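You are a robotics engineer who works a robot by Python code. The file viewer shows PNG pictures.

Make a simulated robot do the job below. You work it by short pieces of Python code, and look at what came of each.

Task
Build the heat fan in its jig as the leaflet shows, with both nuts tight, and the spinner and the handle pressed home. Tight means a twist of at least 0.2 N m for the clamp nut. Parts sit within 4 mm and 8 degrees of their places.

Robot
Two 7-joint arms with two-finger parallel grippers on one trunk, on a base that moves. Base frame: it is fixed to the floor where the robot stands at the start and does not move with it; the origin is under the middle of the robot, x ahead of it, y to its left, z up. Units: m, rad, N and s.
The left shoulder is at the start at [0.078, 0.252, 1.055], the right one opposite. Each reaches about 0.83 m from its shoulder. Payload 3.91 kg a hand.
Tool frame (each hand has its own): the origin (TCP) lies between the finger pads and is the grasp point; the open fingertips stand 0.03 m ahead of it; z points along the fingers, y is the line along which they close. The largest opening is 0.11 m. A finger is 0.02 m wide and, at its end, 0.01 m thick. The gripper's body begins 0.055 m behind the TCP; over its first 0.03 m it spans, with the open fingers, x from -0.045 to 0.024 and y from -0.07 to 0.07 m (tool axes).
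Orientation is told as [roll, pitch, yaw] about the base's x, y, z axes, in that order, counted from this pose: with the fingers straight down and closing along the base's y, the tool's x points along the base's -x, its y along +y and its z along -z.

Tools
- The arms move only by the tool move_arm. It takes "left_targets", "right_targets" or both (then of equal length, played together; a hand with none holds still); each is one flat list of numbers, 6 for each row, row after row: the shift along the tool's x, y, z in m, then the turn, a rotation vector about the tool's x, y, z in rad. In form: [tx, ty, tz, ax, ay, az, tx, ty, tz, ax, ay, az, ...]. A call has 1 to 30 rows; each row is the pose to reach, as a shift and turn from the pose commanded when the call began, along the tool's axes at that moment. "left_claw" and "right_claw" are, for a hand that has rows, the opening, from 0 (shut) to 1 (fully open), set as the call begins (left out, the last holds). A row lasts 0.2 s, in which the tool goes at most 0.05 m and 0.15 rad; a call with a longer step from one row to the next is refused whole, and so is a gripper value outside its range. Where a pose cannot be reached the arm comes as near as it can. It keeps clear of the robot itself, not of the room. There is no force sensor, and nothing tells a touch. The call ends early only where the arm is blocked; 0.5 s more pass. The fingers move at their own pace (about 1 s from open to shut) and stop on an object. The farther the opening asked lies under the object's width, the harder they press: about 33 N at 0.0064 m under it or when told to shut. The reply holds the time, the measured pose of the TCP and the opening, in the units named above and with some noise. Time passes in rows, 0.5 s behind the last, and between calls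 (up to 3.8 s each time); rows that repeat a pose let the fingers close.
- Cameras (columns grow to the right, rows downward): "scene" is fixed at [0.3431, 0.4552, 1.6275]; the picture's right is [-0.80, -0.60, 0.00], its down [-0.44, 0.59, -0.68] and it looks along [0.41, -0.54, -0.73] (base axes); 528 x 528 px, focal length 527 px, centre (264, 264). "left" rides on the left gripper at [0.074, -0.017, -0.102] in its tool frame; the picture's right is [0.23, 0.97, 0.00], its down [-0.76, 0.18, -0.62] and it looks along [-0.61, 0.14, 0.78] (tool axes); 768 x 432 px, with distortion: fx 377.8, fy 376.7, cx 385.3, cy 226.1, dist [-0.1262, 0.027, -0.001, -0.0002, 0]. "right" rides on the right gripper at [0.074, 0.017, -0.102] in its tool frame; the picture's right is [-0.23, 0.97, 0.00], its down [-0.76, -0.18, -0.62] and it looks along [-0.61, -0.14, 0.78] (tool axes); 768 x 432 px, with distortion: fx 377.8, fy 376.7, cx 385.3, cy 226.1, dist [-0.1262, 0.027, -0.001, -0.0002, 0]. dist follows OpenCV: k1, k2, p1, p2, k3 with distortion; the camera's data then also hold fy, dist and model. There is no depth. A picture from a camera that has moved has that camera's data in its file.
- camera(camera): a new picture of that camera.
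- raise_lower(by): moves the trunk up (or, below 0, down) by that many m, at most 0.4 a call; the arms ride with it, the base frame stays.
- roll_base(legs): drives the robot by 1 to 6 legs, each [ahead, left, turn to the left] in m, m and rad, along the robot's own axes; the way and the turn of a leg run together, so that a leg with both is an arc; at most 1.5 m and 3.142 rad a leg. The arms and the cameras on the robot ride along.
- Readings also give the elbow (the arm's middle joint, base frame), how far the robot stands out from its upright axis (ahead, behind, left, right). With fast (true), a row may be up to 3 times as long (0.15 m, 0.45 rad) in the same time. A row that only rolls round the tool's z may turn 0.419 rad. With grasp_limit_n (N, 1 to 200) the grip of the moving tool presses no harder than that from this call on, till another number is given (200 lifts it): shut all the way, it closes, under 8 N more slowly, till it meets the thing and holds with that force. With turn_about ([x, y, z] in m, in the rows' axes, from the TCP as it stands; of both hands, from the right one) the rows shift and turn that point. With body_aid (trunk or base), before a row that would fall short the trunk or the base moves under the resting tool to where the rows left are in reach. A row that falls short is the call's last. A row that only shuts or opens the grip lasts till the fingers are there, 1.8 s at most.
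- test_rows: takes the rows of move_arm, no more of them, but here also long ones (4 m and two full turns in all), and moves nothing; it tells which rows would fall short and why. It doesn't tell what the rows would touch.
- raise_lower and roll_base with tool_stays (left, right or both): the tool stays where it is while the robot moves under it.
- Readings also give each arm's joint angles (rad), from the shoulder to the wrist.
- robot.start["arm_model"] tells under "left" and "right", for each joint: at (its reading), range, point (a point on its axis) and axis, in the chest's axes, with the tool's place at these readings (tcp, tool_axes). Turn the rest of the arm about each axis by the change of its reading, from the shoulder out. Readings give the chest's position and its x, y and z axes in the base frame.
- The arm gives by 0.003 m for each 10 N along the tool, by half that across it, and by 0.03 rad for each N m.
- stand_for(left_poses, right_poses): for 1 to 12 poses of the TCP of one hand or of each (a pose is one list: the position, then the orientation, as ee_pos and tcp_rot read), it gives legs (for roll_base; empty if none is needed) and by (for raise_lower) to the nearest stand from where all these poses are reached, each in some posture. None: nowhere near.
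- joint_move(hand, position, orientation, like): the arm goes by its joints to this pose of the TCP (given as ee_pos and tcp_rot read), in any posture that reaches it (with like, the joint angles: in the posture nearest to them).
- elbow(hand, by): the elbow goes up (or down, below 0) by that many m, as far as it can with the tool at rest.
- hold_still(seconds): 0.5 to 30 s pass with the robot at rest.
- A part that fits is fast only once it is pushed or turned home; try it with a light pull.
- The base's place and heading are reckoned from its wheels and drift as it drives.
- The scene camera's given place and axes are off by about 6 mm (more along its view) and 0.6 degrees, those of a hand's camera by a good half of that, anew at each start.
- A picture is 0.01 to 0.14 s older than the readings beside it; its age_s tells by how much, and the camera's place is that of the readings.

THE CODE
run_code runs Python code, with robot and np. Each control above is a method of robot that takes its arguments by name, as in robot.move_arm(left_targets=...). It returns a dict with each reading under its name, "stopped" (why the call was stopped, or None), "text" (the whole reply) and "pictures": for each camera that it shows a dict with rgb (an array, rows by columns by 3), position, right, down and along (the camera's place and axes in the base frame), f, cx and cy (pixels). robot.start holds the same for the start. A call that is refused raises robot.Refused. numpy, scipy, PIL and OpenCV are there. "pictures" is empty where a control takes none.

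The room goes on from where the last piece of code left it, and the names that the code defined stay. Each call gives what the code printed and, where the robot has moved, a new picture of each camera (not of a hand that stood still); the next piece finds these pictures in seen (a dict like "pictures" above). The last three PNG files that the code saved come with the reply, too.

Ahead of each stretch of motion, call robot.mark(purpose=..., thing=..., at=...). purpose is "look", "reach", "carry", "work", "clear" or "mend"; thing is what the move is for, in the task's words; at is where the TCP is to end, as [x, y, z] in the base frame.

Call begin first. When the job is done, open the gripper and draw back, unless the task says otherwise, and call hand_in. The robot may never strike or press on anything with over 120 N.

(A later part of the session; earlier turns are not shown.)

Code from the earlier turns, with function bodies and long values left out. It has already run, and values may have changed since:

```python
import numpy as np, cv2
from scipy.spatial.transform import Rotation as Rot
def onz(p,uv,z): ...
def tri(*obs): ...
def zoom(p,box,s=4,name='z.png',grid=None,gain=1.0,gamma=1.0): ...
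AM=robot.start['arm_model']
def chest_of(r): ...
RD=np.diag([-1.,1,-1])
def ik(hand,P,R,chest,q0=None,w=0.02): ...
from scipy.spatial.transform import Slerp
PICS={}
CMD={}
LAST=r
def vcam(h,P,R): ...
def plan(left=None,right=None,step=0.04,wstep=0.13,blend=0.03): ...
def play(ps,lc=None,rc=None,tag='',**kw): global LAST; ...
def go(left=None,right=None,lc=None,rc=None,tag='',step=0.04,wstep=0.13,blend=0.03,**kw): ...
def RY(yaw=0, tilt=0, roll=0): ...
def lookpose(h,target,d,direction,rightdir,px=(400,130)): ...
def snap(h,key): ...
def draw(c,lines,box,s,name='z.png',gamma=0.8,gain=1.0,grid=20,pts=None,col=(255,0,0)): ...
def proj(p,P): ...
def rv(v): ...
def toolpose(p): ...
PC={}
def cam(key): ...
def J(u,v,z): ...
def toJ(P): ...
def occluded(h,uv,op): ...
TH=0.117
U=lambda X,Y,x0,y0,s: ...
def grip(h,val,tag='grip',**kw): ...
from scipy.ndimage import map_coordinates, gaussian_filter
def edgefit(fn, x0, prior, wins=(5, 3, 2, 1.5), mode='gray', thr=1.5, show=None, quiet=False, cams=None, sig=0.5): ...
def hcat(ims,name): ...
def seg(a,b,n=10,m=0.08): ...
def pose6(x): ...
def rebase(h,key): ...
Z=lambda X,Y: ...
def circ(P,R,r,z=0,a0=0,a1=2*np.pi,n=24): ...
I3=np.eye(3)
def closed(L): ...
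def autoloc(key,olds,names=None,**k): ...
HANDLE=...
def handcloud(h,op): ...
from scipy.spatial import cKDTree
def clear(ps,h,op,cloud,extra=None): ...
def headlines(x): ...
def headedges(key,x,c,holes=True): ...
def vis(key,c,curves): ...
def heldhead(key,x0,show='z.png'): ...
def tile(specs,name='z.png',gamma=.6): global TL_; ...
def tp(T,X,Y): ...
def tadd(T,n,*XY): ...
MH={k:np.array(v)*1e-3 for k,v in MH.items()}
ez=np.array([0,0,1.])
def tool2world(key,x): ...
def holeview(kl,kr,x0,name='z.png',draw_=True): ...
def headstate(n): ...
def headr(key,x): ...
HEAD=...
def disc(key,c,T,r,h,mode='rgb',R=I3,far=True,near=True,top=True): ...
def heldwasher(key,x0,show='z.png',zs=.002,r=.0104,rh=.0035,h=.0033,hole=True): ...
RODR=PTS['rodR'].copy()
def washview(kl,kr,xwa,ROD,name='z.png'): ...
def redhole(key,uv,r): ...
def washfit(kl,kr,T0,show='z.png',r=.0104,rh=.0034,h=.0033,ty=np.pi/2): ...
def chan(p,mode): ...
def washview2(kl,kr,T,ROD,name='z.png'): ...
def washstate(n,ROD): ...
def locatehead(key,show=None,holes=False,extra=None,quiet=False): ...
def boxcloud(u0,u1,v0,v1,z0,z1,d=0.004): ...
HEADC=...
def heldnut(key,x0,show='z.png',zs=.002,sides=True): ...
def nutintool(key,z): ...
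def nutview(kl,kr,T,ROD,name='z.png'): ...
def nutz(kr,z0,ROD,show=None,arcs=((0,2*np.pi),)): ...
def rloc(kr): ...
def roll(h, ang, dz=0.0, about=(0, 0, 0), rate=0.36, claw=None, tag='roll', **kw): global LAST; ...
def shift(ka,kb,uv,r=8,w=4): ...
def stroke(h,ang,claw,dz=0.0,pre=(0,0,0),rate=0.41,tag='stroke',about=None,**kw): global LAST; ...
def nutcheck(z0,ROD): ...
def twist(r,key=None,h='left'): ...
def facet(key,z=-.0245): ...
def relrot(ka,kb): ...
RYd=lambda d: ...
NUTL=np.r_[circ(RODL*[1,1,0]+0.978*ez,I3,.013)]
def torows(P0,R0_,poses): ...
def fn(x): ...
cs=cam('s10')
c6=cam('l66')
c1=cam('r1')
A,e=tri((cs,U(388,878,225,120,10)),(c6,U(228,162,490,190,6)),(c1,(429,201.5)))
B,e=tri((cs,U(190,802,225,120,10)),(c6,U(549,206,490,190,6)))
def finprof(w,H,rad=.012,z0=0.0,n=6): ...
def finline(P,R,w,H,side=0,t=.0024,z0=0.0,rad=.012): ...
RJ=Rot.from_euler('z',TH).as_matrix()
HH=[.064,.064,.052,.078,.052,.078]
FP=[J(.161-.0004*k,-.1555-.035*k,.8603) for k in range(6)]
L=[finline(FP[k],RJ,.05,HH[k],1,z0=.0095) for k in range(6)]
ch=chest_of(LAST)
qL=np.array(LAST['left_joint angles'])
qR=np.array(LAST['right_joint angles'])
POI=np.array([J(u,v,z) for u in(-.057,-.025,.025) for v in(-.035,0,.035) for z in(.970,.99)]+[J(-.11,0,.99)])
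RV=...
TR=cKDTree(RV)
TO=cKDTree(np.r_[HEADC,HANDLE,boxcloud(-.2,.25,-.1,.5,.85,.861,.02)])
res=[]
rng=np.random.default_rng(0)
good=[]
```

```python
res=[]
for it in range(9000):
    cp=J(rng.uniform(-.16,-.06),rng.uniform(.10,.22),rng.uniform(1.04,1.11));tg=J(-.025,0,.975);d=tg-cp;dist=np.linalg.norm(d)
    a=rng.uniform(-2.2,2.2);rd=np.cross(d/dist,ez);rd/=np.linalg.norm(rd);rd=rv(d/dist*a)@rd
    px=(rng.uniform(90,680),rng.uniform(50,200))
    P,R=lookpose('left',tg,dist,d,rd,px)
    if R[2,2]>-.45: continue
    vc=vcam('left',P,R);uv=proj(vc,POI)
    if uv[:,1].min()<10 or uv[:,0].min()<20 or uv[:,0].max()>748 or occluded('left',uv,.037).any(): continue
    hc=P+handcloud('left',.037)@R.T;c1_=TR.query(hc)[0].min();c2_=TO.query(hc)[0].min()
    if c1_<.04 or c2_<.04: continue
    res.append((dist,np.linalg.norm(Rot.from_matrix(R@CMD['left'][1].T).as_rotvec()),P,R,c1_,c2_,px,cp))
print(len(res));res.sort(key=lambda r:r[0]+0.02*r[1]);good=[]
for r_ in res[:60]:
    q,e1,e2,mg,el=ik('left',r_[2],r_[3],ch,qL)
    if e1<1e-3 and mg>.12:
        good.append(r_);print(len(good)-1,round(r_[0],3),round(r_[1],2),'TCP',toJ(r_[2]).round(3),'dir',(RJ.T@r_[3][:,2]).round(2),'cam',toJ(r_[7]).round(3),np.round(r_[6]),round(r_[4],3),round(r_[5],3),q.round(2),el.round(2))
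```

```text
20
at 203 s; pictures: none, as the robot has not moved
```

```python
for r_ in res[:20]:
    q,e1,e2,mg,el=ik('left',r_[2],r_[3],ch,qL)
    print(round(r_[0],3),round(r_[1],2),'TCP',toJ(r_[2]).round(3),'dir',(RJ.T@r_[3][:,2]).round(2),'cam',toJ(r_[7]).round(3),np.round(r_[6]),round(r_[4],3),round(r_[5],3),q.round(2),round(e1,3),round(mg,2))
```

```text
0.224 2.29 TCP [-0.089  0.115  0.988] dir [ 0.88 -0.13 -0.46] cam [-0.144  0.148  1.094] [590. 135.] 0.046 0.043 [ 2.97 -0.39 -2.54  2.51 -2.52  1.48 -3.  ] 0.113 0.0
0.235 2.13 TCP [-0.098  0.12   0.982] dir [ 0.82 -0.2  -0.53] cam [-0.142  0.171  1.086] [580. 137.] 0.045 0.049 [ 2.97 -0.19 -2.47  2.51 -2.57  1.33 -3.  ] 0.117 0.0
0.242 1.88 TCP [-0.113  0.121  0.976] dir [ 0.71 -0.22 -0.67] cam [-0.139  0.186  1.078] [596. 138.] 0.046 0.058 [ 2.97 -0.   -2.34  2.51 -2.42  1.13 -3.  ] 0.117 0.0
0.23 2.47 TCP [-0.143  0.078  0.997] dir [ 0.08 -0.88 -0.46] cam [-0.158  0.135  1.106] [175.  99.] 0.045 0.06 [ 1.6   1.01 -0.84  2.51 -1.4   0.87 -0.49] 0.018 0.0
0.248 1.86 TCP [-0.107  0.133  0.962] dir [ 0.59 -0.4  -0.7 ] cam [-0.115  0.218  1.052] [606. 136.] 0.055 0.058 [ 2.97  0.34 -2.56  2.51 -2.86  0.7  -3.  ] 0.108 0.0
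0.239 2.37 TCP [-0.137  0.096  1.   ] dir [ 0.01 -0.89 -0.46] cam [-0.15   0.154  1.109] [183. 100.] 0.05 0.069 [ 1.65  1.12 -0.89  2.51 -1.21  0.81 -0.73] 0.004 0.0
0.249 2.1 TCP [-0.09   0.131  0.976] dir [ 0.7  -0.46 -0.54] cam [-0.111  0.215  1.065] [549. 131.] 0.06 0.05 [ 2.97  0.17 -2.5   2.51 -2.86  0.99 -3.  ] 0.115 0.0
0.245 2.46 TCP [-0.072  0.146  0.992] dir [ 0.82 -0.32 -0.48] cam [-0.117  0.191  1.099] [603. 125.] 0.062 0.053 [ 2.97 -0.37 -2.57  2.51 -2.68  1.46 -3.  ] 0.136 0.0
0.259 1.8 TCP [-0.132  0.145  0.974] dir [ 0.67 -0.05 -0.74] cam [-0.157  0.193  1.086] [671. 156.] 0.056 0.077 [ 2.97 -0.15 -2.16  2.51 -1.99  1.29 -3.  ] 0.119 0.0
0.253 2.14 TCP [-0.106  0.131  0.989] dir [ 0.76 -0.31 -0.57] cam [-0.138  0.195  1.09 ] [566. 119.] 0.056 0.065 [ 2.97 -0.01 -2.57  2.51 -2.85  1.14 -3.  ] 0.138 0.0
0.255 2.05 TCP [-0.102  0.158  0.947] dir [ 0.82 -0.17 -0.55] cam [-0.146  0.211  1.051] [677. 151.] 0.079 0.053 [ 2.97 -0.12 -2.57  2.51 -2.6   1.21 -3.  ] 0.117 0.0
0.27 1.59 TCP [-0.152  0.135  0.98 ] dir [ 0.47 -0.26 -0.84] cam [-0.154  0.215  1.075] [646. 132.] 0.057 0.078 [ 2.38  0.06 -1.17  2.51 -1.43  2.01 -3.  ] 0.111 0.0
0.259 2.18 TCP [-0.093  0.157  0.98 ] dir [ 0.71 -0.32 -0.63] cam [-0.115  0.217  1.086] [618. 122.] 0.068 0.068 [ 2.97 -0.03 -2.57  2.51 -2.83  1.09 -3.  ] 0.143 0.0
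0.268 1.87 TCP [-0.121  0.143  0.992] dir [ 0.68 -0.22 -0.7 ] cam [-0.144  0.209  1.094] [596. 143.] 0.06 0.08 [ 2.97  0.06 -2.41  2.51 -2.5   1.05 -3.  ] 0.144 0.0
0.26 2.31 TCP [-0.088  0.166  0.998] dir [ 0.89 -0.09 -0.46] cam [-0.145  0.19   1.106] [661. 158.] 0.068 0.078 [ 2.97 -0.4  -2.57  2.51 -2.43  1.5  -3.  ] 0.131 0.0
0.266 2.01 TCP [-0.112  0.159  0.975] dir [ 0.7  -0.22 -0.68] cam [-0.135  0.217  1.083] [643. 134.] 0.073 0.078 [ 2.97 -0.   -2.57  2.51 -2.69  1.03 -3.  ] 0.146 0.0
0.264 2.33 TCP [-0.076  0.153  1.004] dir [ 0.81 -0.33 -0.48] cam [-0.118  0.209  1.107] [576. 158.] 0.061 0.064 [ 2.97 -0.18 -2.57  2.51 -2.78  1.38 -3.  ] 0.141 0.0
0.264 2.42 TCP [-0.077  0.177  0.984] dir [ 0.8  -0.27 -0.53] cam [-0.118  0.217  1.094] [662. 114.] 0.079 0.078 [ 2.97 -0.39 -2.57  2.51 -2.59  1.4  -3.  ] 0.15 0.0
0.273 2.17 TCP [-0.105  0.177  0.993] dir [ 0.74 -0.13 -0.66] cam [-0.134  0.212  1.109] [677. 130.] 0.077 0.094 [ 2.97 -0.27 -2.57  2.51 -2.52  1.23 -3.  ] 0.163 0.0
0.282 1.95 TCP [-0.128  0.148  0.997] dir [ 0.73 -0.27 -0.63] cam [-0.157  0.218  1.096] [571. 129.] 0.067 0.092 [ 2.97  0.08 -2.47  2.51 -2.66  1.07 -3.  ] 0.158 0.0
at 203 s; pictures: none, as the robot has not moved
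```

```python
cp=J(-.082,.236,1.075);tg=J(-.025,0,.975);d=tg-cp;dist=np.linalg.norm(d);best=[]
for a in np.linspace(-.6,.6,25):
    rd=np.cross(d/dist,ez);rd/=np.linalg.norm(rd);rd=rv(d/dist*a)@rd
    P,R=lookpose('left',tg,dist,d,rd,(205,105));q,e1,e2,mg,el=ik('left',P,R,ch,qL)
    best.append((abs((RJ.T@R[:,2])[2]+.25),P,R,q,mg,a))
_,PL,RL,q,mg,a=min(best,key=lambda b:b[0]);OBS_L=(PL,RL);print(a,toJ(PL),RJ.T@RL[:,2],q.round(2),mg)
FH=[.065,.065,.050,.080,.050,.080]
FP=[J(.1608-.0004*k,-.1558-.035*k,.8603) for k in range(6)]
for k in (0,2,5):
    for t in (0,.17):
        q,e1,e2,mg,el=ik('right',FP[k]+[0,0,FH[k]+.018],RY(0,t),ch,qR);print(k,t,q.round(2),round(e1,4),round(mg,2),el.round(2))
for v in(-.035,.035):
    for t in (0,.17):
        q,e1,e2,mg,el=ik('right',J(0,v,1.05),RY(0,t),ch,qR);print(v,t,q.round(2),round(e1,4),round(mg,2),el.round(2))
print(np.linalg.norm(Rot.from_matrix(RY(0)@CMD['right'][1].T).as_rotvec()))
```

```text
0.5499999999999999 [-0.0903  0.1526  0.9837] [-0.3132 -0.9166 -0.2487] [ 1.94  1.2  -1.43  2.12 -0.38  1.01 -1.93] 0.39278418121485625
0 0 [ 2.4   0.4  -1.79  1.21 -1.31  1.55 -2.35] 0.0 0.46 [ 0.66 -0.44  1.13]
0 0.17 [ 2.37  0.48 -1.72  1.4  -1.49  1.47 -2.23] 0.0 0.54 [ 0.65 -0.47  1.12]
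2 0 [ 2.37  0.55 -1.78  1.27 -1.36  1.55 -2.44] 0.0 0.46 [ 0.65 -0.49  1.12]
2 0.17 [ 2.34  0.64 -1.71  1.45 -1.53  1.46 -2.33] 0.0 0.55 [ 0.64 -0.52  1.11]
5 0 [ 2.42  0.72 -1.77  1.22 -1.37  1.63 -2.65] 0.0 0.35 [ 0.62 -0.55  1.12]
5 0.17 [ 2.38  0.82 -1.68  1.41 -1.52  1.52 -2.56] 0.0 0.45 [ 0.61 -0.57  1.11]
-0.035 0 [ 2.6   0.32 -1.59  1.65 -1.13  1.66 -1.79] 0.0 0.35 [ 0.64 -0.42  1.2 ]
-0.035 0.17 [ 2.59  0.34 -1.54  1.77 -1.29  1.64 -1.7 ] 0.0 0.37 [ 0.64 -0.43  1.2 ]
0.035 0 [ 2.6   0.11 -1.59  1.47 -1.12  1.65 -1.77] 0.0 0.36 [ 0.64 -0.35  1.2 ]
0.035 0.17 [ 2.59  0.14 -1.54  1.59 -1.29  1.63 -1.67] 0.0 0.38 [ 0.64 -0.36  1.2 ]
1.6065358339759546
at 203 s; pictures: none, as the robot has not moved
```

```python
def fincloud(P,H,R=RJ):
    g=np.array(np.meshgrid(np.linspace(-.025,.025,11),[-.0012,.0012],np.linspace(0,H,14))).reshape(3,-1).T;return P+g@R.T
FINC=[fincloud(FP[k],FH[k]) for k in range(6)]
NUTR=np.concatenate([circ(np.r_[RODR[:2],z],I3,.013) for z in(.97,.978)])
P,R=CMD['left']
sl=Slerp([0,1],Rot.from_matrix([R,RL]))
wl=[(P+.03*ez,R,.02,.015),(J(-.02,.06,1.06),sl(.3).as_matrix(),.04,.05),(J(-.07,.15,1.03),sl(.8).as_matrix(),.04,.03),(PL,RL,.03)]
Pr,Rr=CMD['right'];sr=Slerp([0,1],Rot.from_matrix([Rr,RY(0)]))
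HV=FP[2]+[0,0,FH[2]+.042]
wr=[(J(.05,-.22,1.02),sr(.65).as_matrix(),.04,.05),(HV+.04*ez,RY(0),.04,.03),(HV,RY(0),.02)]
ps=plan(left=wl,right=wr,wstep=.14)
print(len(ps['left']));print(clear(ps,'left',.037,np.r_[HEADC,NUTL,NUTR,HANDLE]));print(clear(ps,'right',.016,np.concatenate(FINC+[HEADC])))
print([int(1e3*cKDTree(a[0]+handcloud('left',.037)@a[1].T).query(b[0]+handcloud('right',.016)@b[1].T)[0].min()) for a,b in zip(ps['left'],ps['right'])])
print(robot.test_rows(**{h+'_targets':torows(*CMD[h],p) for h,p in ps.items()})['text'])
```

```text
18
[9, 26, 36, 37, 36, 36, 35, 41, 50, 60, 66, 73, 77, 79, 76, 71, 66, 65]
[115, 113, 112, 112, 115, 117, 114, 110, 107, 102, 85, 65, 45, 33, 26, 16, 15, 13]
[70, 89, 112, 131, 151, 168, 183, 198, 214, 230, 247, 266, 286, 305, 318, 323, 326, 327]
every row is in reach
at 203 s; pictures: scene
```

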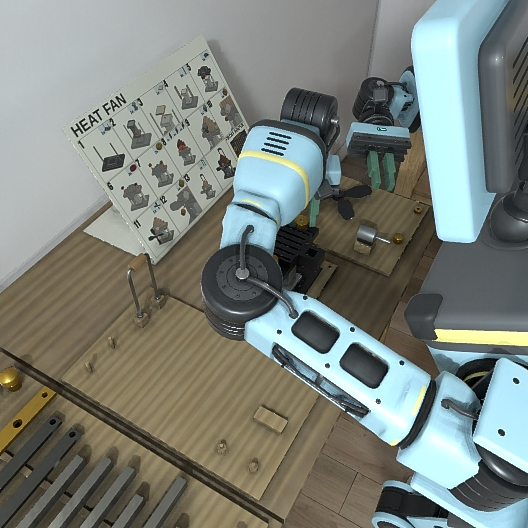

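```python
robot.mark(purpose='clear',thing='second nut',at=PL.tolist())
grip('left',0.34)
robot.mark(purpose='reach',thing='short fin',at=(FP[2]+[0,0,FH[2]+.018]).tolist())
r=play(ps,tag='to fin')
snap('left','l73');snap('right','r73');snap('scene','s11')
L=[finline(FP[k],RJ,.05,FH[k],1,z0=.0095) for k in range(6)]
draw(cam('r73'),L,(130,0,650,290),3,'z.png')
draw(cam('l73'),headlines(HEAD),(40,10,330,220),5,'y.png',gamma=.6)
```

```text
left cmd [ 0.6979 -0.14    1.0028] [ 0.     0.    -0.948] | meas-cmd mm [-0.6  0.7 -0.8] fk-cmd [ 1.   0.6 -0.9] rot [-0.003 -0.005  0.001] open 0.0378 q [ 2.32  0.05 -1.38  1.49 -1.41  1.78 -2.74]
t 203.2 stopped None chest [0.2919, -0.1325, 1.0672]
left cmd [0.5856 0.056  0.9837] [-1.097  0.995  0.194] | meas-cmd mm [ 1.8  0.8 -1.2] fk-cmd [ 1.1  0.5 -2.1] rot [-0.     0.001  0.   ] open 0.0378 q [ 1.77  1.18 -1.23  2.12 -0.45  1.04 -1.85]
right cmd [ 0.8784 -0.2906  0.9523] [0.    0.    0.117] | meas-cmd mm [-0.7 -1.5 -0.9] fk-cmd [-0.5 -1.8 -1.4] rot [-0.001  0.001  0.004] open 0.0151 q [ 2.28  0.56 -1.55  1.25 -1.48  1.7  -2.44]
t 207.3 stopped None chest [0.2913, -0.1326, 1.0663]
at 207 s; pictures: scene, right, left, z.png, y.png
```

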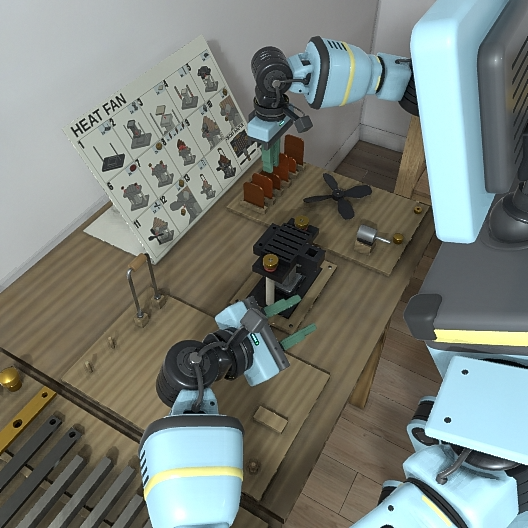

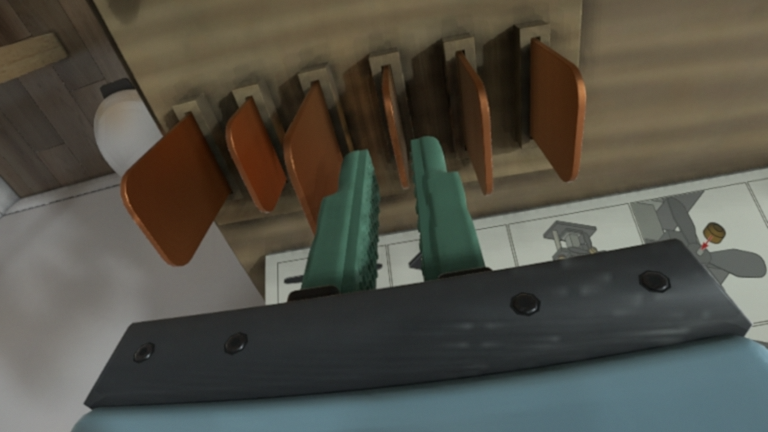

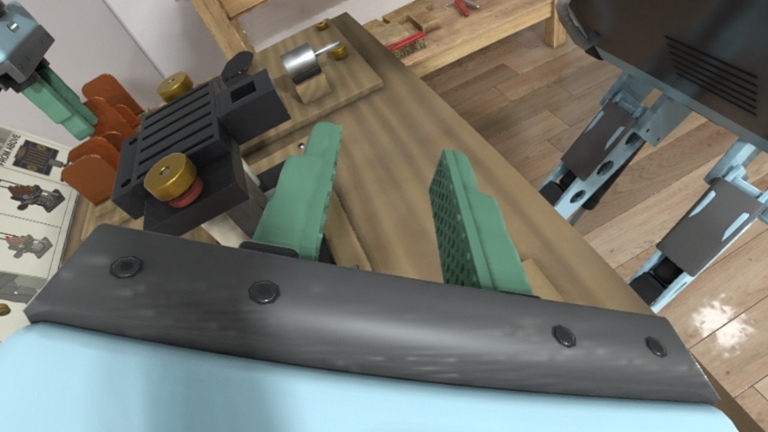

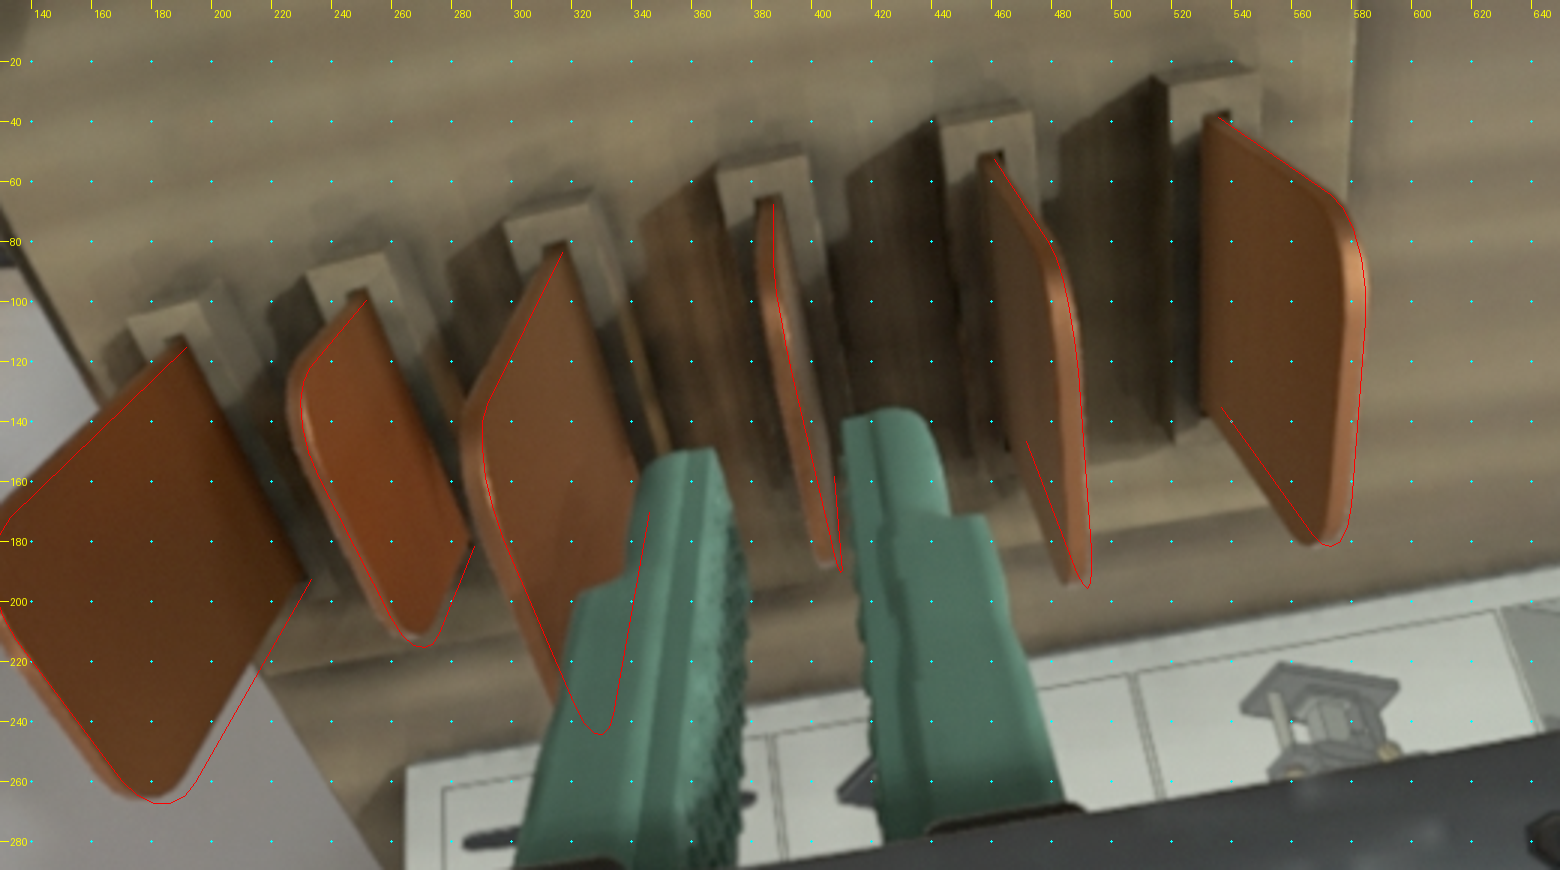

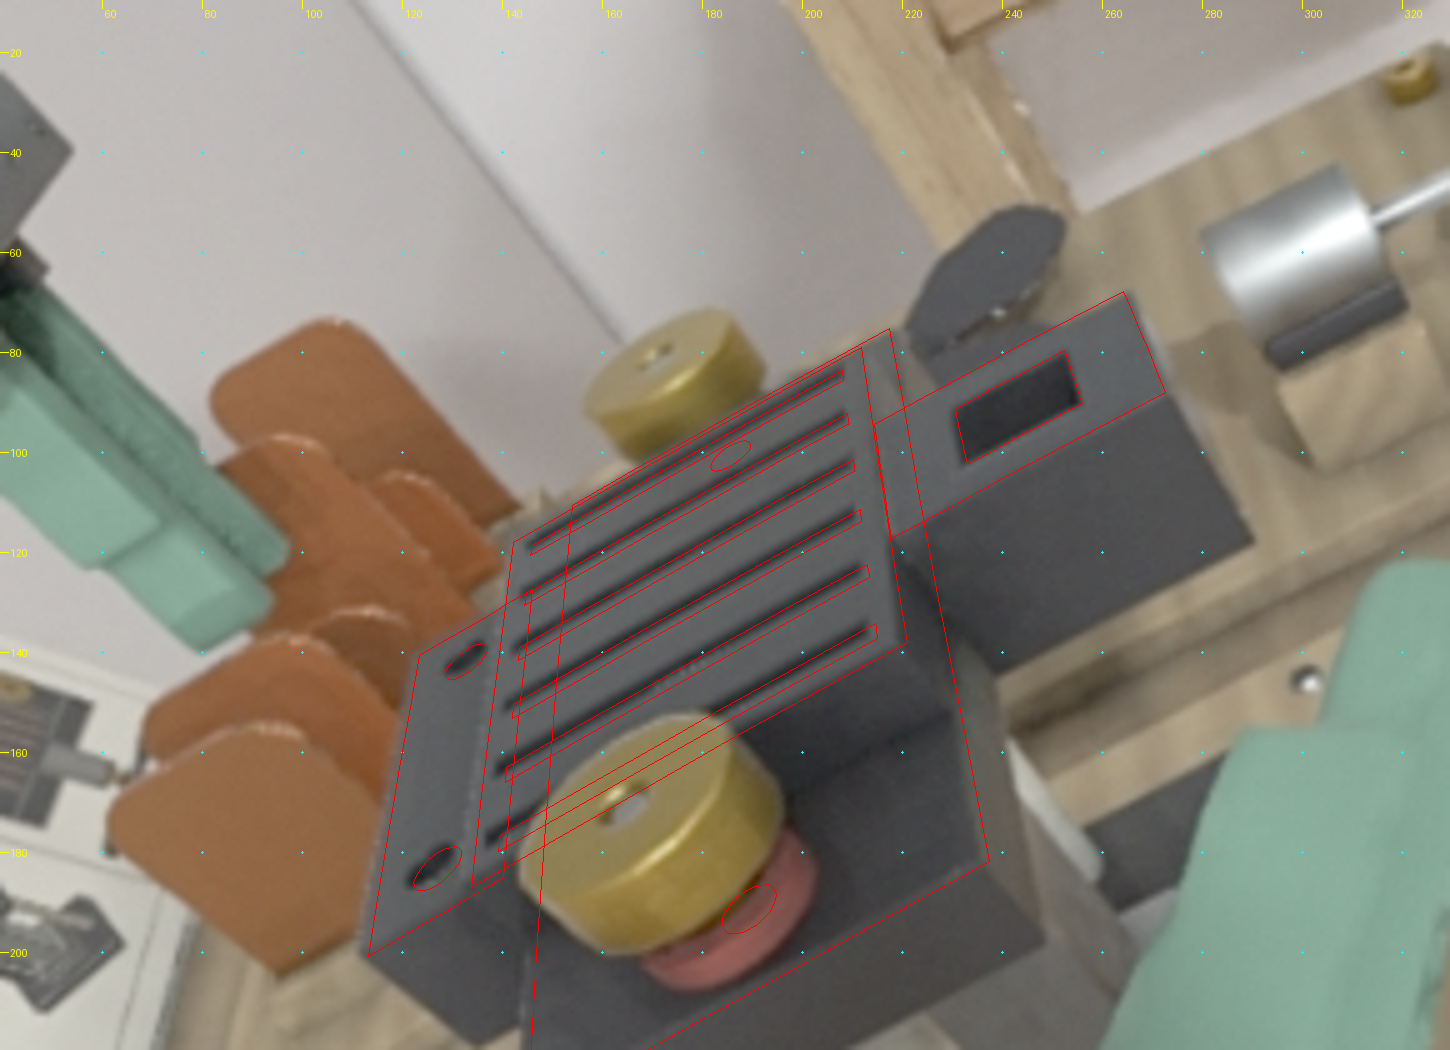

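```python
_chan0=chan
def chan(p,mode):
    if mode=='RB':
        a=p['rgb'].astype(np.float32)+6;return gaussian_filter(60*np.log(a[...,0]/(.5*a[...,1]+.5*a[...,2])),.7)
    return _chan0(p,mode)
def finsil(key,c,P,R,w,H,t,rad,z0,Pref=None,Rref=None,parts='ntf',mode='rgb',zmax=None):
    Pref=P if Pref is None else Pref;Rref=R if Rref is None else Rref
    cv=Rref.T@(c['position']-Pref);out=[]
    zt=H-rad if zmax is None else zmax
    S={'n':(np.c_[np.full(8,-w/2),np.linspace(z0,zt,8)],np.tile([-1,0],(8,1))),'f':(np.c_[np.full(8,w/2),np.linspace(z0,zt,8)],np.tile([1,0],(8,1))),
       't':(np.c_[np.linspace(-w/2+rad,w/2-rad,8),np.full(8,H)],np.tile([0,1],(8,1))),'b':(np.c_[np.linspace(-w/2+.003,w/2-.003,12),np.zeros(12)],np.tile([0,-1],(12,1)))}
    a=np.linspace(.15,1.42,6)
    S['N']=(np.c_[-w/2+rad-rad*np.cos(a),H-rad+rad*np.sin(a)],np.c_[-np.cos(a),np.sin(a)]);S['F']=(S['N'][0]*[-1,1],S['N'][1]*[-1,1])
    fs=1 if cv[1]>0 else -1
    for p_ in parts:
        q,n=S[p_];m=len(q)//2;vis=(np.array([cv[0],cv[2]])-q[m])@n[m]>0
        side=-fs if vis else fs
        out.append((key,P+np.c_[q[:,0],np.full(len(q),side*t/2),q[:,1]]@R.T,0,mode))
    return out
c73=cam('r73');cl=cam('l73')
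def finrow(x,k):
    R=Rot.from_euler('z',TH+x[2]).as_matrix();return J(x[0],x[1],.8603)+R@[0,-x[3]*k,0],R,[x[8],x[8],x[7],x[9],x[7],x[9]][k]
def fn(x):
    o=[]
    for k,parts in enumerate(['nNtFf','nNtF','nNtF','nNt','nNtFf','nNtFf']):
        P,R,H=finrow(x,k);o+=finsil('r73',c73,P,R,x[4],H,x[5],x[6],.013,FP[k],RJ,parts)
    return o
x=edgefit(fn,[.1605,-.1558,-.012,.035,.05,.0025,.012,.05,.065,.08],[.002,.002,.02,.0002,.001,.001,.003,.001,.001,.001],wins=(5,3,2,1.5),show='z.png');print(x*1e3);FX=x
```

```text
edgefit n 176 of 186 med|e| 0.27 out 10
[ 160.3787 -156.0873  -20.7478   34.904    49.0878    3.0562   12.0255   49.0258   64.4636   80.4491]
at 207 s; pictures: z.png
```

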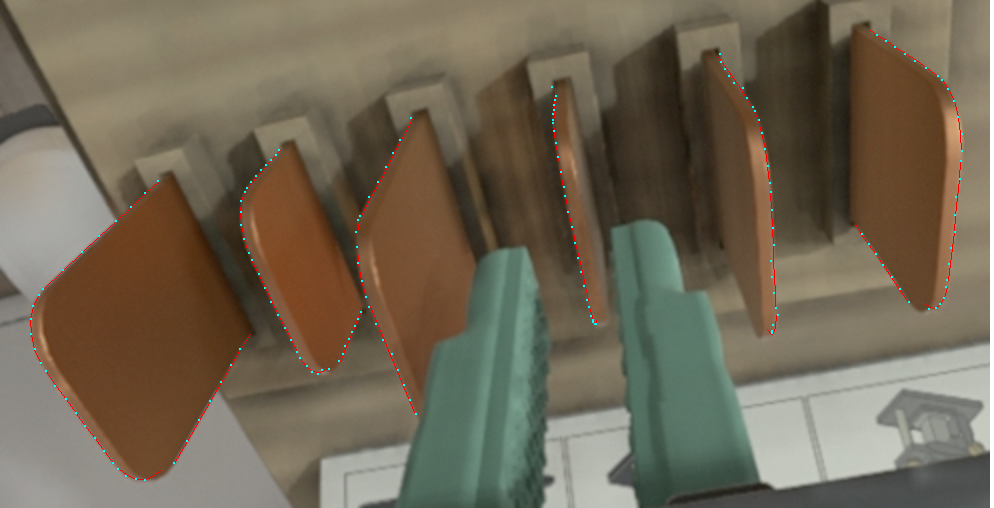

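```python
print(MH.keys() if isinstance(MH,dict) else MH)
hcat([zoom(PICS['l67'],(325,0,385,70),12,None,gamma=.4),zoom(PICS['l67'],(435,20,495,90),12,None,gamma=.4)],'z.png')
zoom(PICS['l70'],(360,0,640,170),5,'y.png',gamma=.4)
```

```text
dict_keys(['hr_n', 'hr_f', 'hh_n', 'hh_f', 'k_nr', 'k_nl', 'k_fr', 'k_fl', 'b_nr', 'b_nl', 'b_fr', 'b_fl', 'e_nr', 'e_nl', 'e_fr', 'e_fl', 'a1r', 'a1l', 'a2r', 'a2l', 'a3r', 'a3l', 'a4r', 'a4l', 'a5r', 'a5l', 'a6r', 'a6l'])
at 207 s; pictures: z.png, y.png
```

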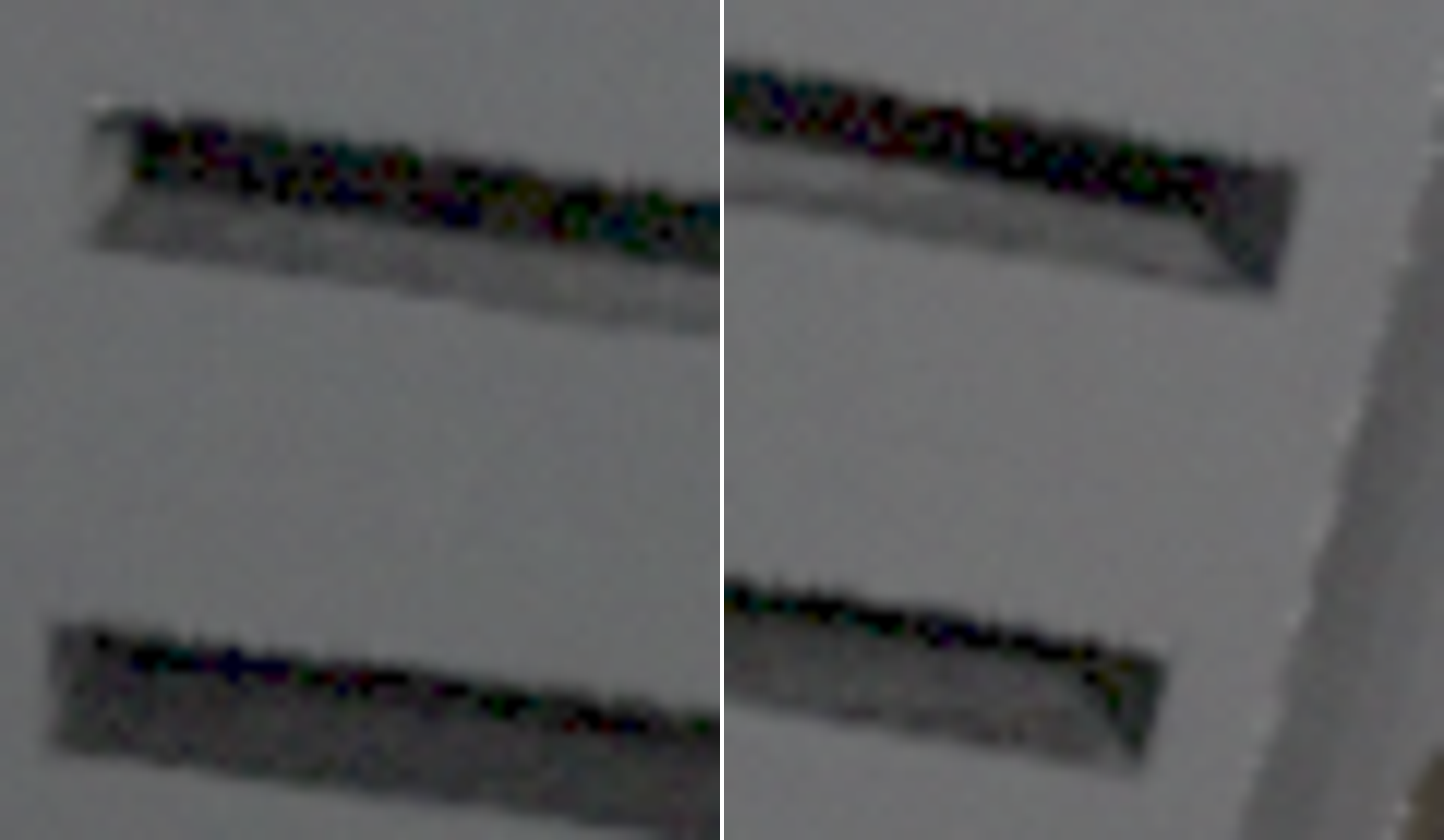

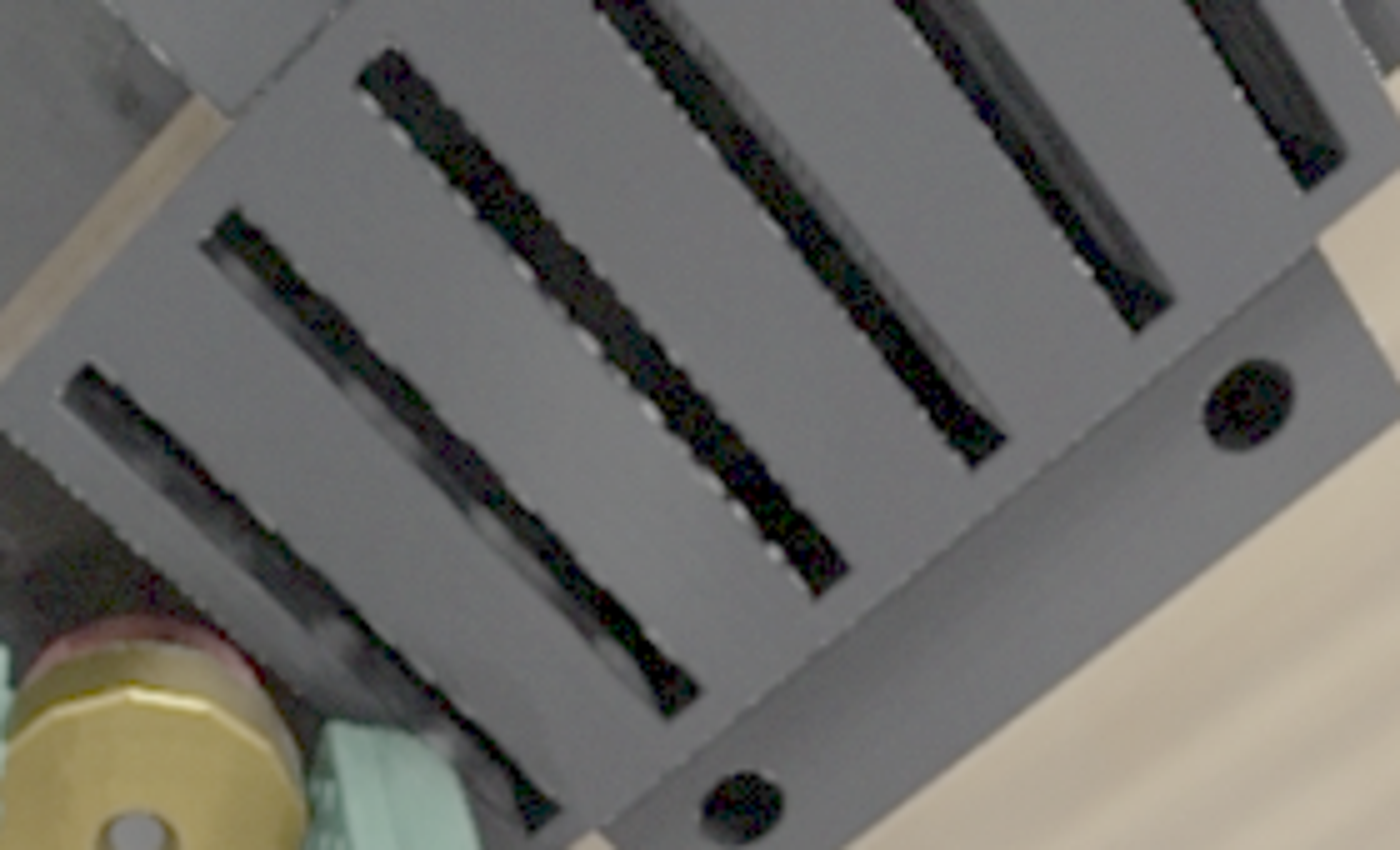

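```python
rebase('right','r73')
FH=[.0648,.0648,.0495,.0802,.0495,.0802]
FP=[finrow(FX,k)[0] for k in range(6)];FYAW=-.018
def fingrasp(k,dep=.012): return FP[k]+[0,0,FH[k]+.0297-dep],RY(FYAW)
Pg,Rg=fingrasp(2)
go(right=[(Pg+.01*ez,Rg,.015,.005),(Pg,Rg,.01)],tag='down fin')
snap('right','r74')
grip('right',0.0,grasp_limit_n=10)
snap('right','r75')
hcat([draw(cam(k),[finline(FP[2],RJ@rv([0,0,FYAW]),.05,FH[2],s,.003,z0=.0095) for s in(-1,1)],(330,50,460,240),5,None) for k in('r74','r75')],'z.png')
```

```text
rebase [-0.4 -1.6 -1.2 -1.2  1.6  4.1] total [ 0.3 -0.4 -0.6 -1.5 -2.9  2.8]
right cmd [ 0.8773 -0.2908  0.9275] [0.    0.    0.099] | meas-cmd mm [-1.8  0.3 -0.9] fk-cmd [-1.2  0.5 -0.5] rot [-0.     0.003 -0.007] open 0.0151 q [ 2.28  0.57 -1.62  1.28 -1.46  1.64 -2.4 ]
t 208.1 stopped None chest [0.2919, -0.1323, 1.0653]
right cmd [ 0.8773 -0.2908  0.9275] [0.    0.    0.099] | meas-cmd mm [-0.7  1.9  0.4] fk-cmd [-0.6  1.5  0.1] rot [-0.     0.003 -0.007] open 0.0023 q [ 2.28  0.56 -1.62  1.28 -1.46  1.64 -2.4 ]
t 209.5 stopped None chest [0.2922, -0.1322, 1.0652]
at 210 s; pictures: scene, right, z.png
```

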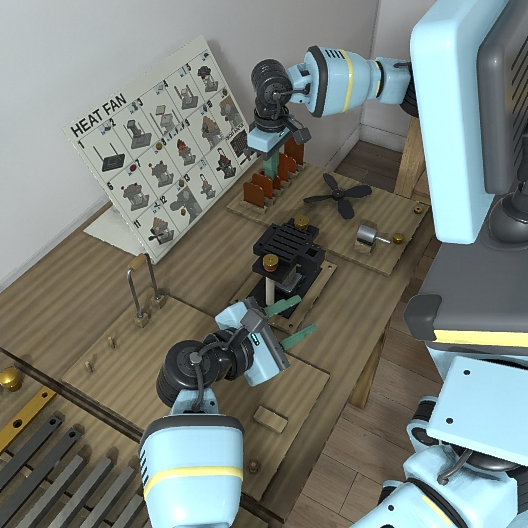

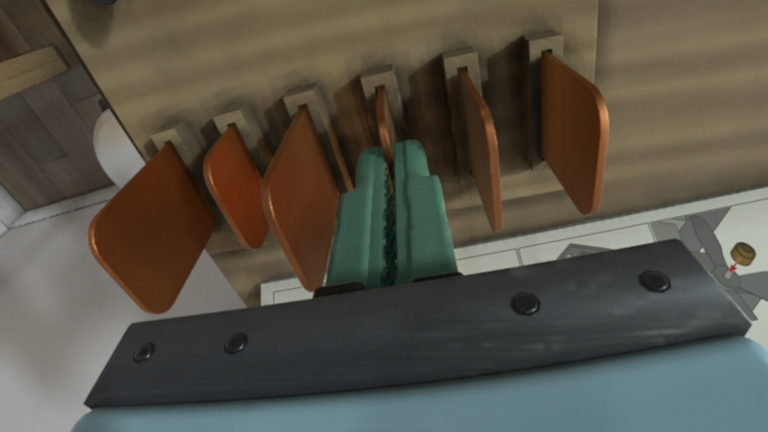

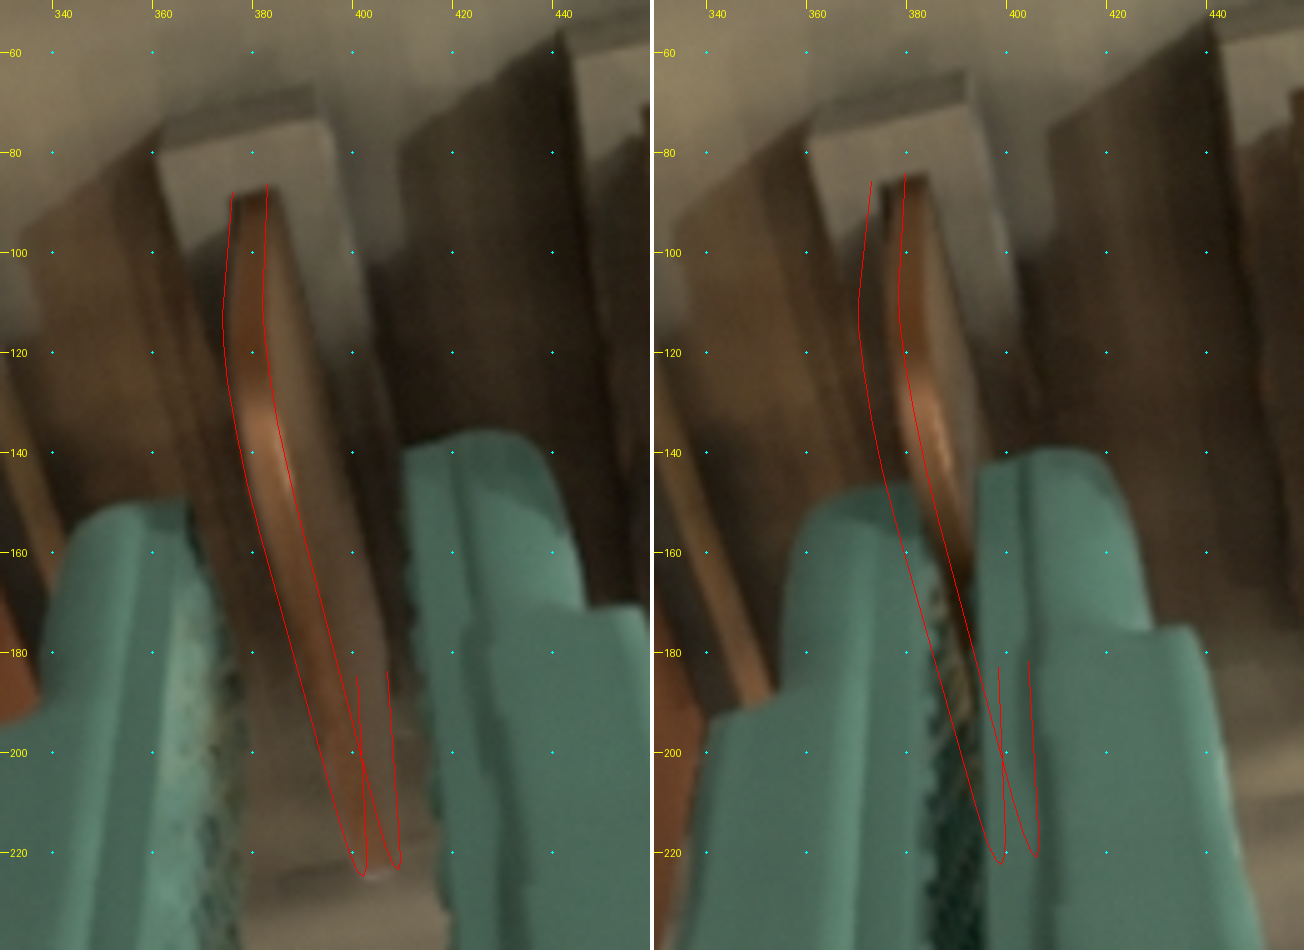

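```python
HP,HR=pose6(HEAD);SYAW=HEAD[5]-TH-np.pi/2;RS=Rot.from_euler('z',TH+SYAW).as_matrix();SZ=HP[2]+.0107
print(toJ(HP),SYAW,SZ,HEAD[3:5])
def slotP(v): return HP+RS@[0,v,0]+[0,0,.0107]
FW=.0497
def handfor(Pf,Rf,G):
    # G=(p,R): fin frame (bottom centre; x ahead, y left, z up) in the tool frame
    R=Rf@G[1].T;return Pf-R@G[0],R
def finpose(v,du,dz,th):
    # near bottom corner du inside the slot's near end, dz above the block, far end raised by th
    R=RS@rv([0,-th,0]);C=slotP(v)+RS@[-.0253+du,0,dz];return C+R@[FW/2,0,0],R
c=cam('r75');G=(np.array([0,0,c['P'][2]-.8603]),RD.T.copy());print(G[0], RD)
TH0=np.radians(4)
Ph,Rh=handfor(*finpose(-.035,.002,.003,TH0),G)
P,R=CMD['right']
w=[(P+.035*ez,R,.02,.012),(J(.10,-.17,1.05),R,.045,.04),(Ph+.025*ez,Rh,.04,.015),(Ph,Rh,.012)]
ps=plan(right=w)
fx=lambda G,H:G[0]+fincloud(np.zeros(3),H,I3)@G[1].T
print(clear(ps,'right',.003,np.concatenate([FINC[k] for k in(0,1,3,4,5)]+[HEADC,NUTR]),fx(G,FH[2])))
robot.mark(purpose='carry',thing='short fin',at=handfor(*finpose(-.035,.0003,-.010,0),G)[0].tolist())
r=play(ps,tag='carry fin')
snap('right','r76');snap('left','l76')
def showfin(kr,kl,Pf,Rf,H,name='z.png'):
    ims=[]
    for k,hw,s in((kr,(70,75),5),(kl,(75,55),6)):
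        c=cam(k);u=proj(c,Pf+Rf@[-.012,0,.004])[0].round().astype(int)
        L=[closed(finline(Pf,Rf,FW,H,sd,.003)) for sd in(-1,1)]+[slotP(v)+np.array([[-.0253,-.0018,0],[-.0253,.0018,0],[.0253,.0018,0],[.0253,-.0018,0],[-.0253,-.0018,0]])@RS.T for v in(-.035,-.021,-.007,.007,.021,.035)]
        ims.append(draw(c,L,(u[0]-hw[0],u[1]-hw[1],u[0]+hw[0],u[1]+hw[1]),s,None,gamma=.55))
    hcat(ims,name)
c=cam('r76');showfin('r76','l76',c['P']+c['R']@G[0],c['R']@G[1],FH[2])
```

```text
[-0.0005 -0.0002  0.9597] 0.006042942265498397 0.9704375659747677 [-0.0002  0.0041]
[0.     0.     0.0674] [[-1.  0.  0.]
 [ 0.  1.  0.]
 [ 0.  0. -1.]]
[15, 21, 12, 34, 59, 62, 31, 17, 16, 7, 2]
right cmd [ 0.6938 -0.1204  1.0425] [ 0.    -0.07   0.123] | meas-cmd mm [-0.8  1.9  0.2] fk-cmd [-0.7  2.4  1.1] rot [ 0.     0.006 -0.006] open 0.0023 q [ 2.56  0.33 -1.52  1.7  -1.22  1.68 -1.73]
t 212.2 stopped None chest [0.2913, -0.132, 1.0624]
at 212 s; pictures: scene, right, z.png
```

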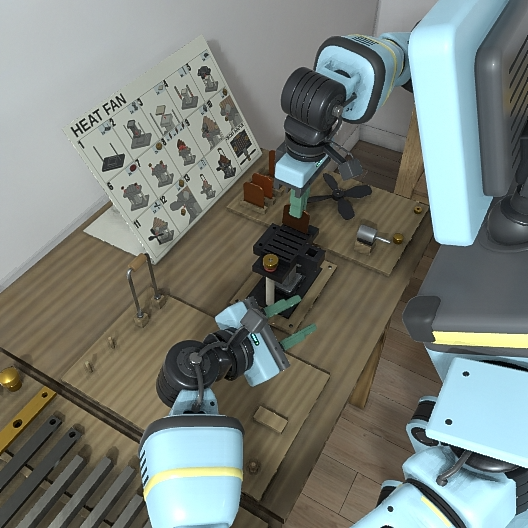

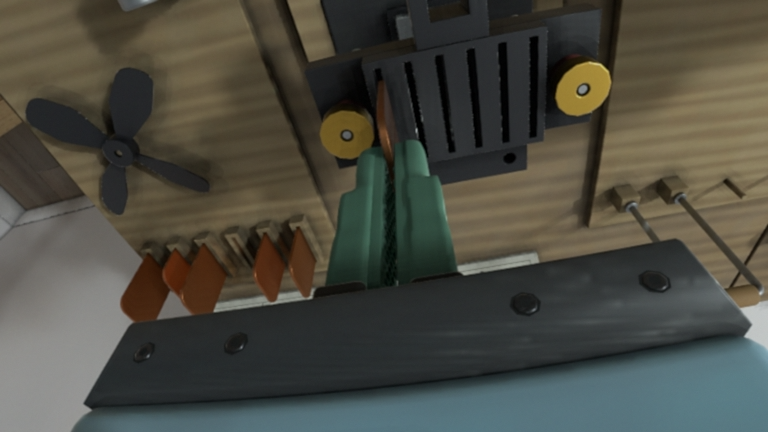

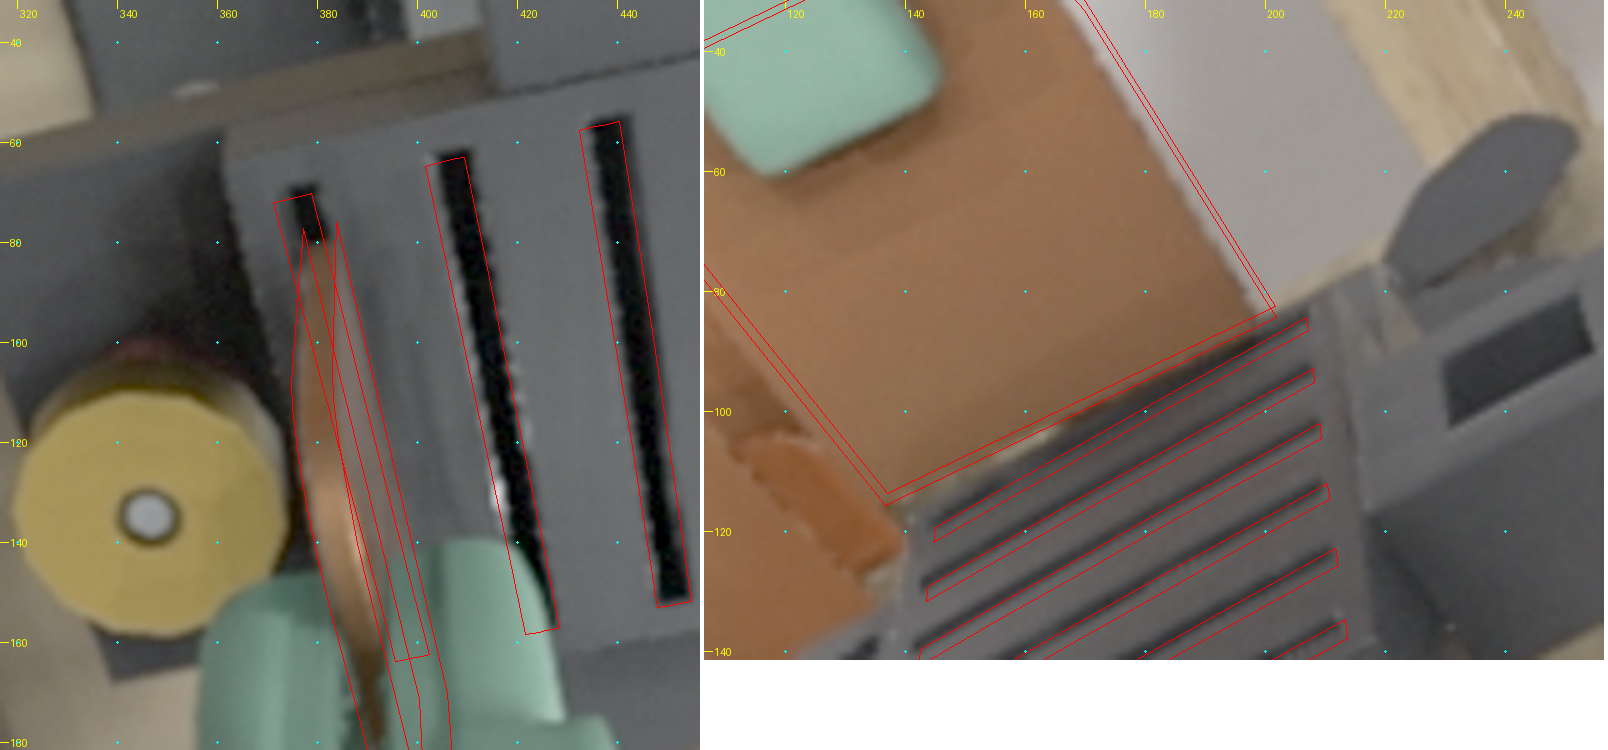

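```python
SV=[-.035,-.021,-.007,.007,.021,.035];PLACED={}
def finverts(P,R,H): return np.concatenate([finline(P,R,FW,H,s,.003) for s in(-1,1)])
def hulls(c,objs): return [cv2.convexHull(proj(c,o).astype(np.float32)) for o in objs]
def hidden(hs,uv,m=2.5): return any(cv2.pointPolygonTest(h,(float(p[0]),float(p[1])),True)>-m for h in hs for p in uv)
def hcurves(key,x,side):
    P,R=pose6(x[:6]);W=lambda p:P+R@(np.array(p,float)*1e-3);o=[];hw=x[6]*1e3;hl=x[7]*1e3
    def line(a,b,n,pol,md='gray'):
        a=W(a);b=W(b)
        for i in range(n): o.append((key,seg(a+(b-a)*(i/n*.92+.04),a+(b-a)*((i+1)/n*.92+.04),3,.17),pol,md))
    for s in(-35,-21,-7,7,21,35):
        line([s-hw,-hl,10.7],[s-hw,hl,10.7],4,-1)
        if not side:
            line([s+hw,hl,10.7],[s+hw,-hl,10.7],4,-1)
            o.append((key,seg(W([s-hw,hl,10.7]),W([s+hw,hl,10.7]),2,.35),-1,'gray'));o.append((key,seg(W([s+hw,-hl,10.7]),W([s-hw,-hl,10.7]),2,.35),-1,'gray'))
    for a,b in(([-8.25,39.9,10.5],[-8.25,56.4,10.5]),([-8.25,56.4,10.5],[8.25,56.4,10.5]),([8.25,56.4,10.5],[8.25,39.9,10.5]),([8.25,39.9,10.5],[-8.25,39.9,10.5])): line(a,b,2,-1)
    o+=[(key,circ(W([sx*24,-39,6.3]),R,.0035,n=12)[::-1],-1,'gray') for sx in(-1,1)]
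    if not side: o+=[(key,circ(W([sx*56.0,-.2,18.3]),R,.0031,n=12)[::-1],-1,'gray') for sx in(-1,1)]
    return o
def headloc(key,objs=(),side=False,show=None,wins=(3,2,1.5),quiet=False):
    c=cam(key);x0=np.r_[HEAD,.0017,.0253];cv=hcurves(key,x0,side);hs=hulls(c,list(objs)+[finverts(*v) for v in PLACED.values()])
    idx=[i for i in vis(key,c,cv) if not hidden(hs,proj(c,cv[i][1]))]
    P0,R0h=pose6(HEAD)
    x=edgefit(lambda x:(lambda cv:[cv[i] for i in idx])(hcurves(key,x,side)),x0,[.001,.001,.001,.002,.002,.003,.00003 if side else .0002,.0002],wins=wins,show=show,quiet=quiet)
    P1,R1=pose6(x[:6]);dR=R0h@R1.T;Pn=P0+dR@(c['P']-P1);Rn=dR@c['R'];Pt,Rt=toolpose(PICS[key])
    PC[key]=np.r_[Pn-Pt,Rot.from_matrix(Rn@Rt.T).as_rotvec()]
    if not quiet:print('headloc',key,(PC[key]*1e3).round(1),(x[6:]*2e3).round(2))
c=cam('r76');fv=finverts(c['P']+c['R']@G[0],c['R']@G[1],FH[2])
headloc('r76',[fv],show='z.png')
headloc('l76',[fv],side=True,show='y.png')
```

```text
edgefit n 178 of 179 med|e| 0.23 out 6
headloc r76 [ 0.7 -0.2  0.2 -4.2 -1.2 14. ] [ 3.6  50.99]
edgefit n 112 of 117 med|e| 0.13 out 4
headloc l76 [-2.1 -1.4 -0.5 -0.9  1.4 15.4] [ 6.23 50.6 ]
at 212 s; pictures: z.png, y.png
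```

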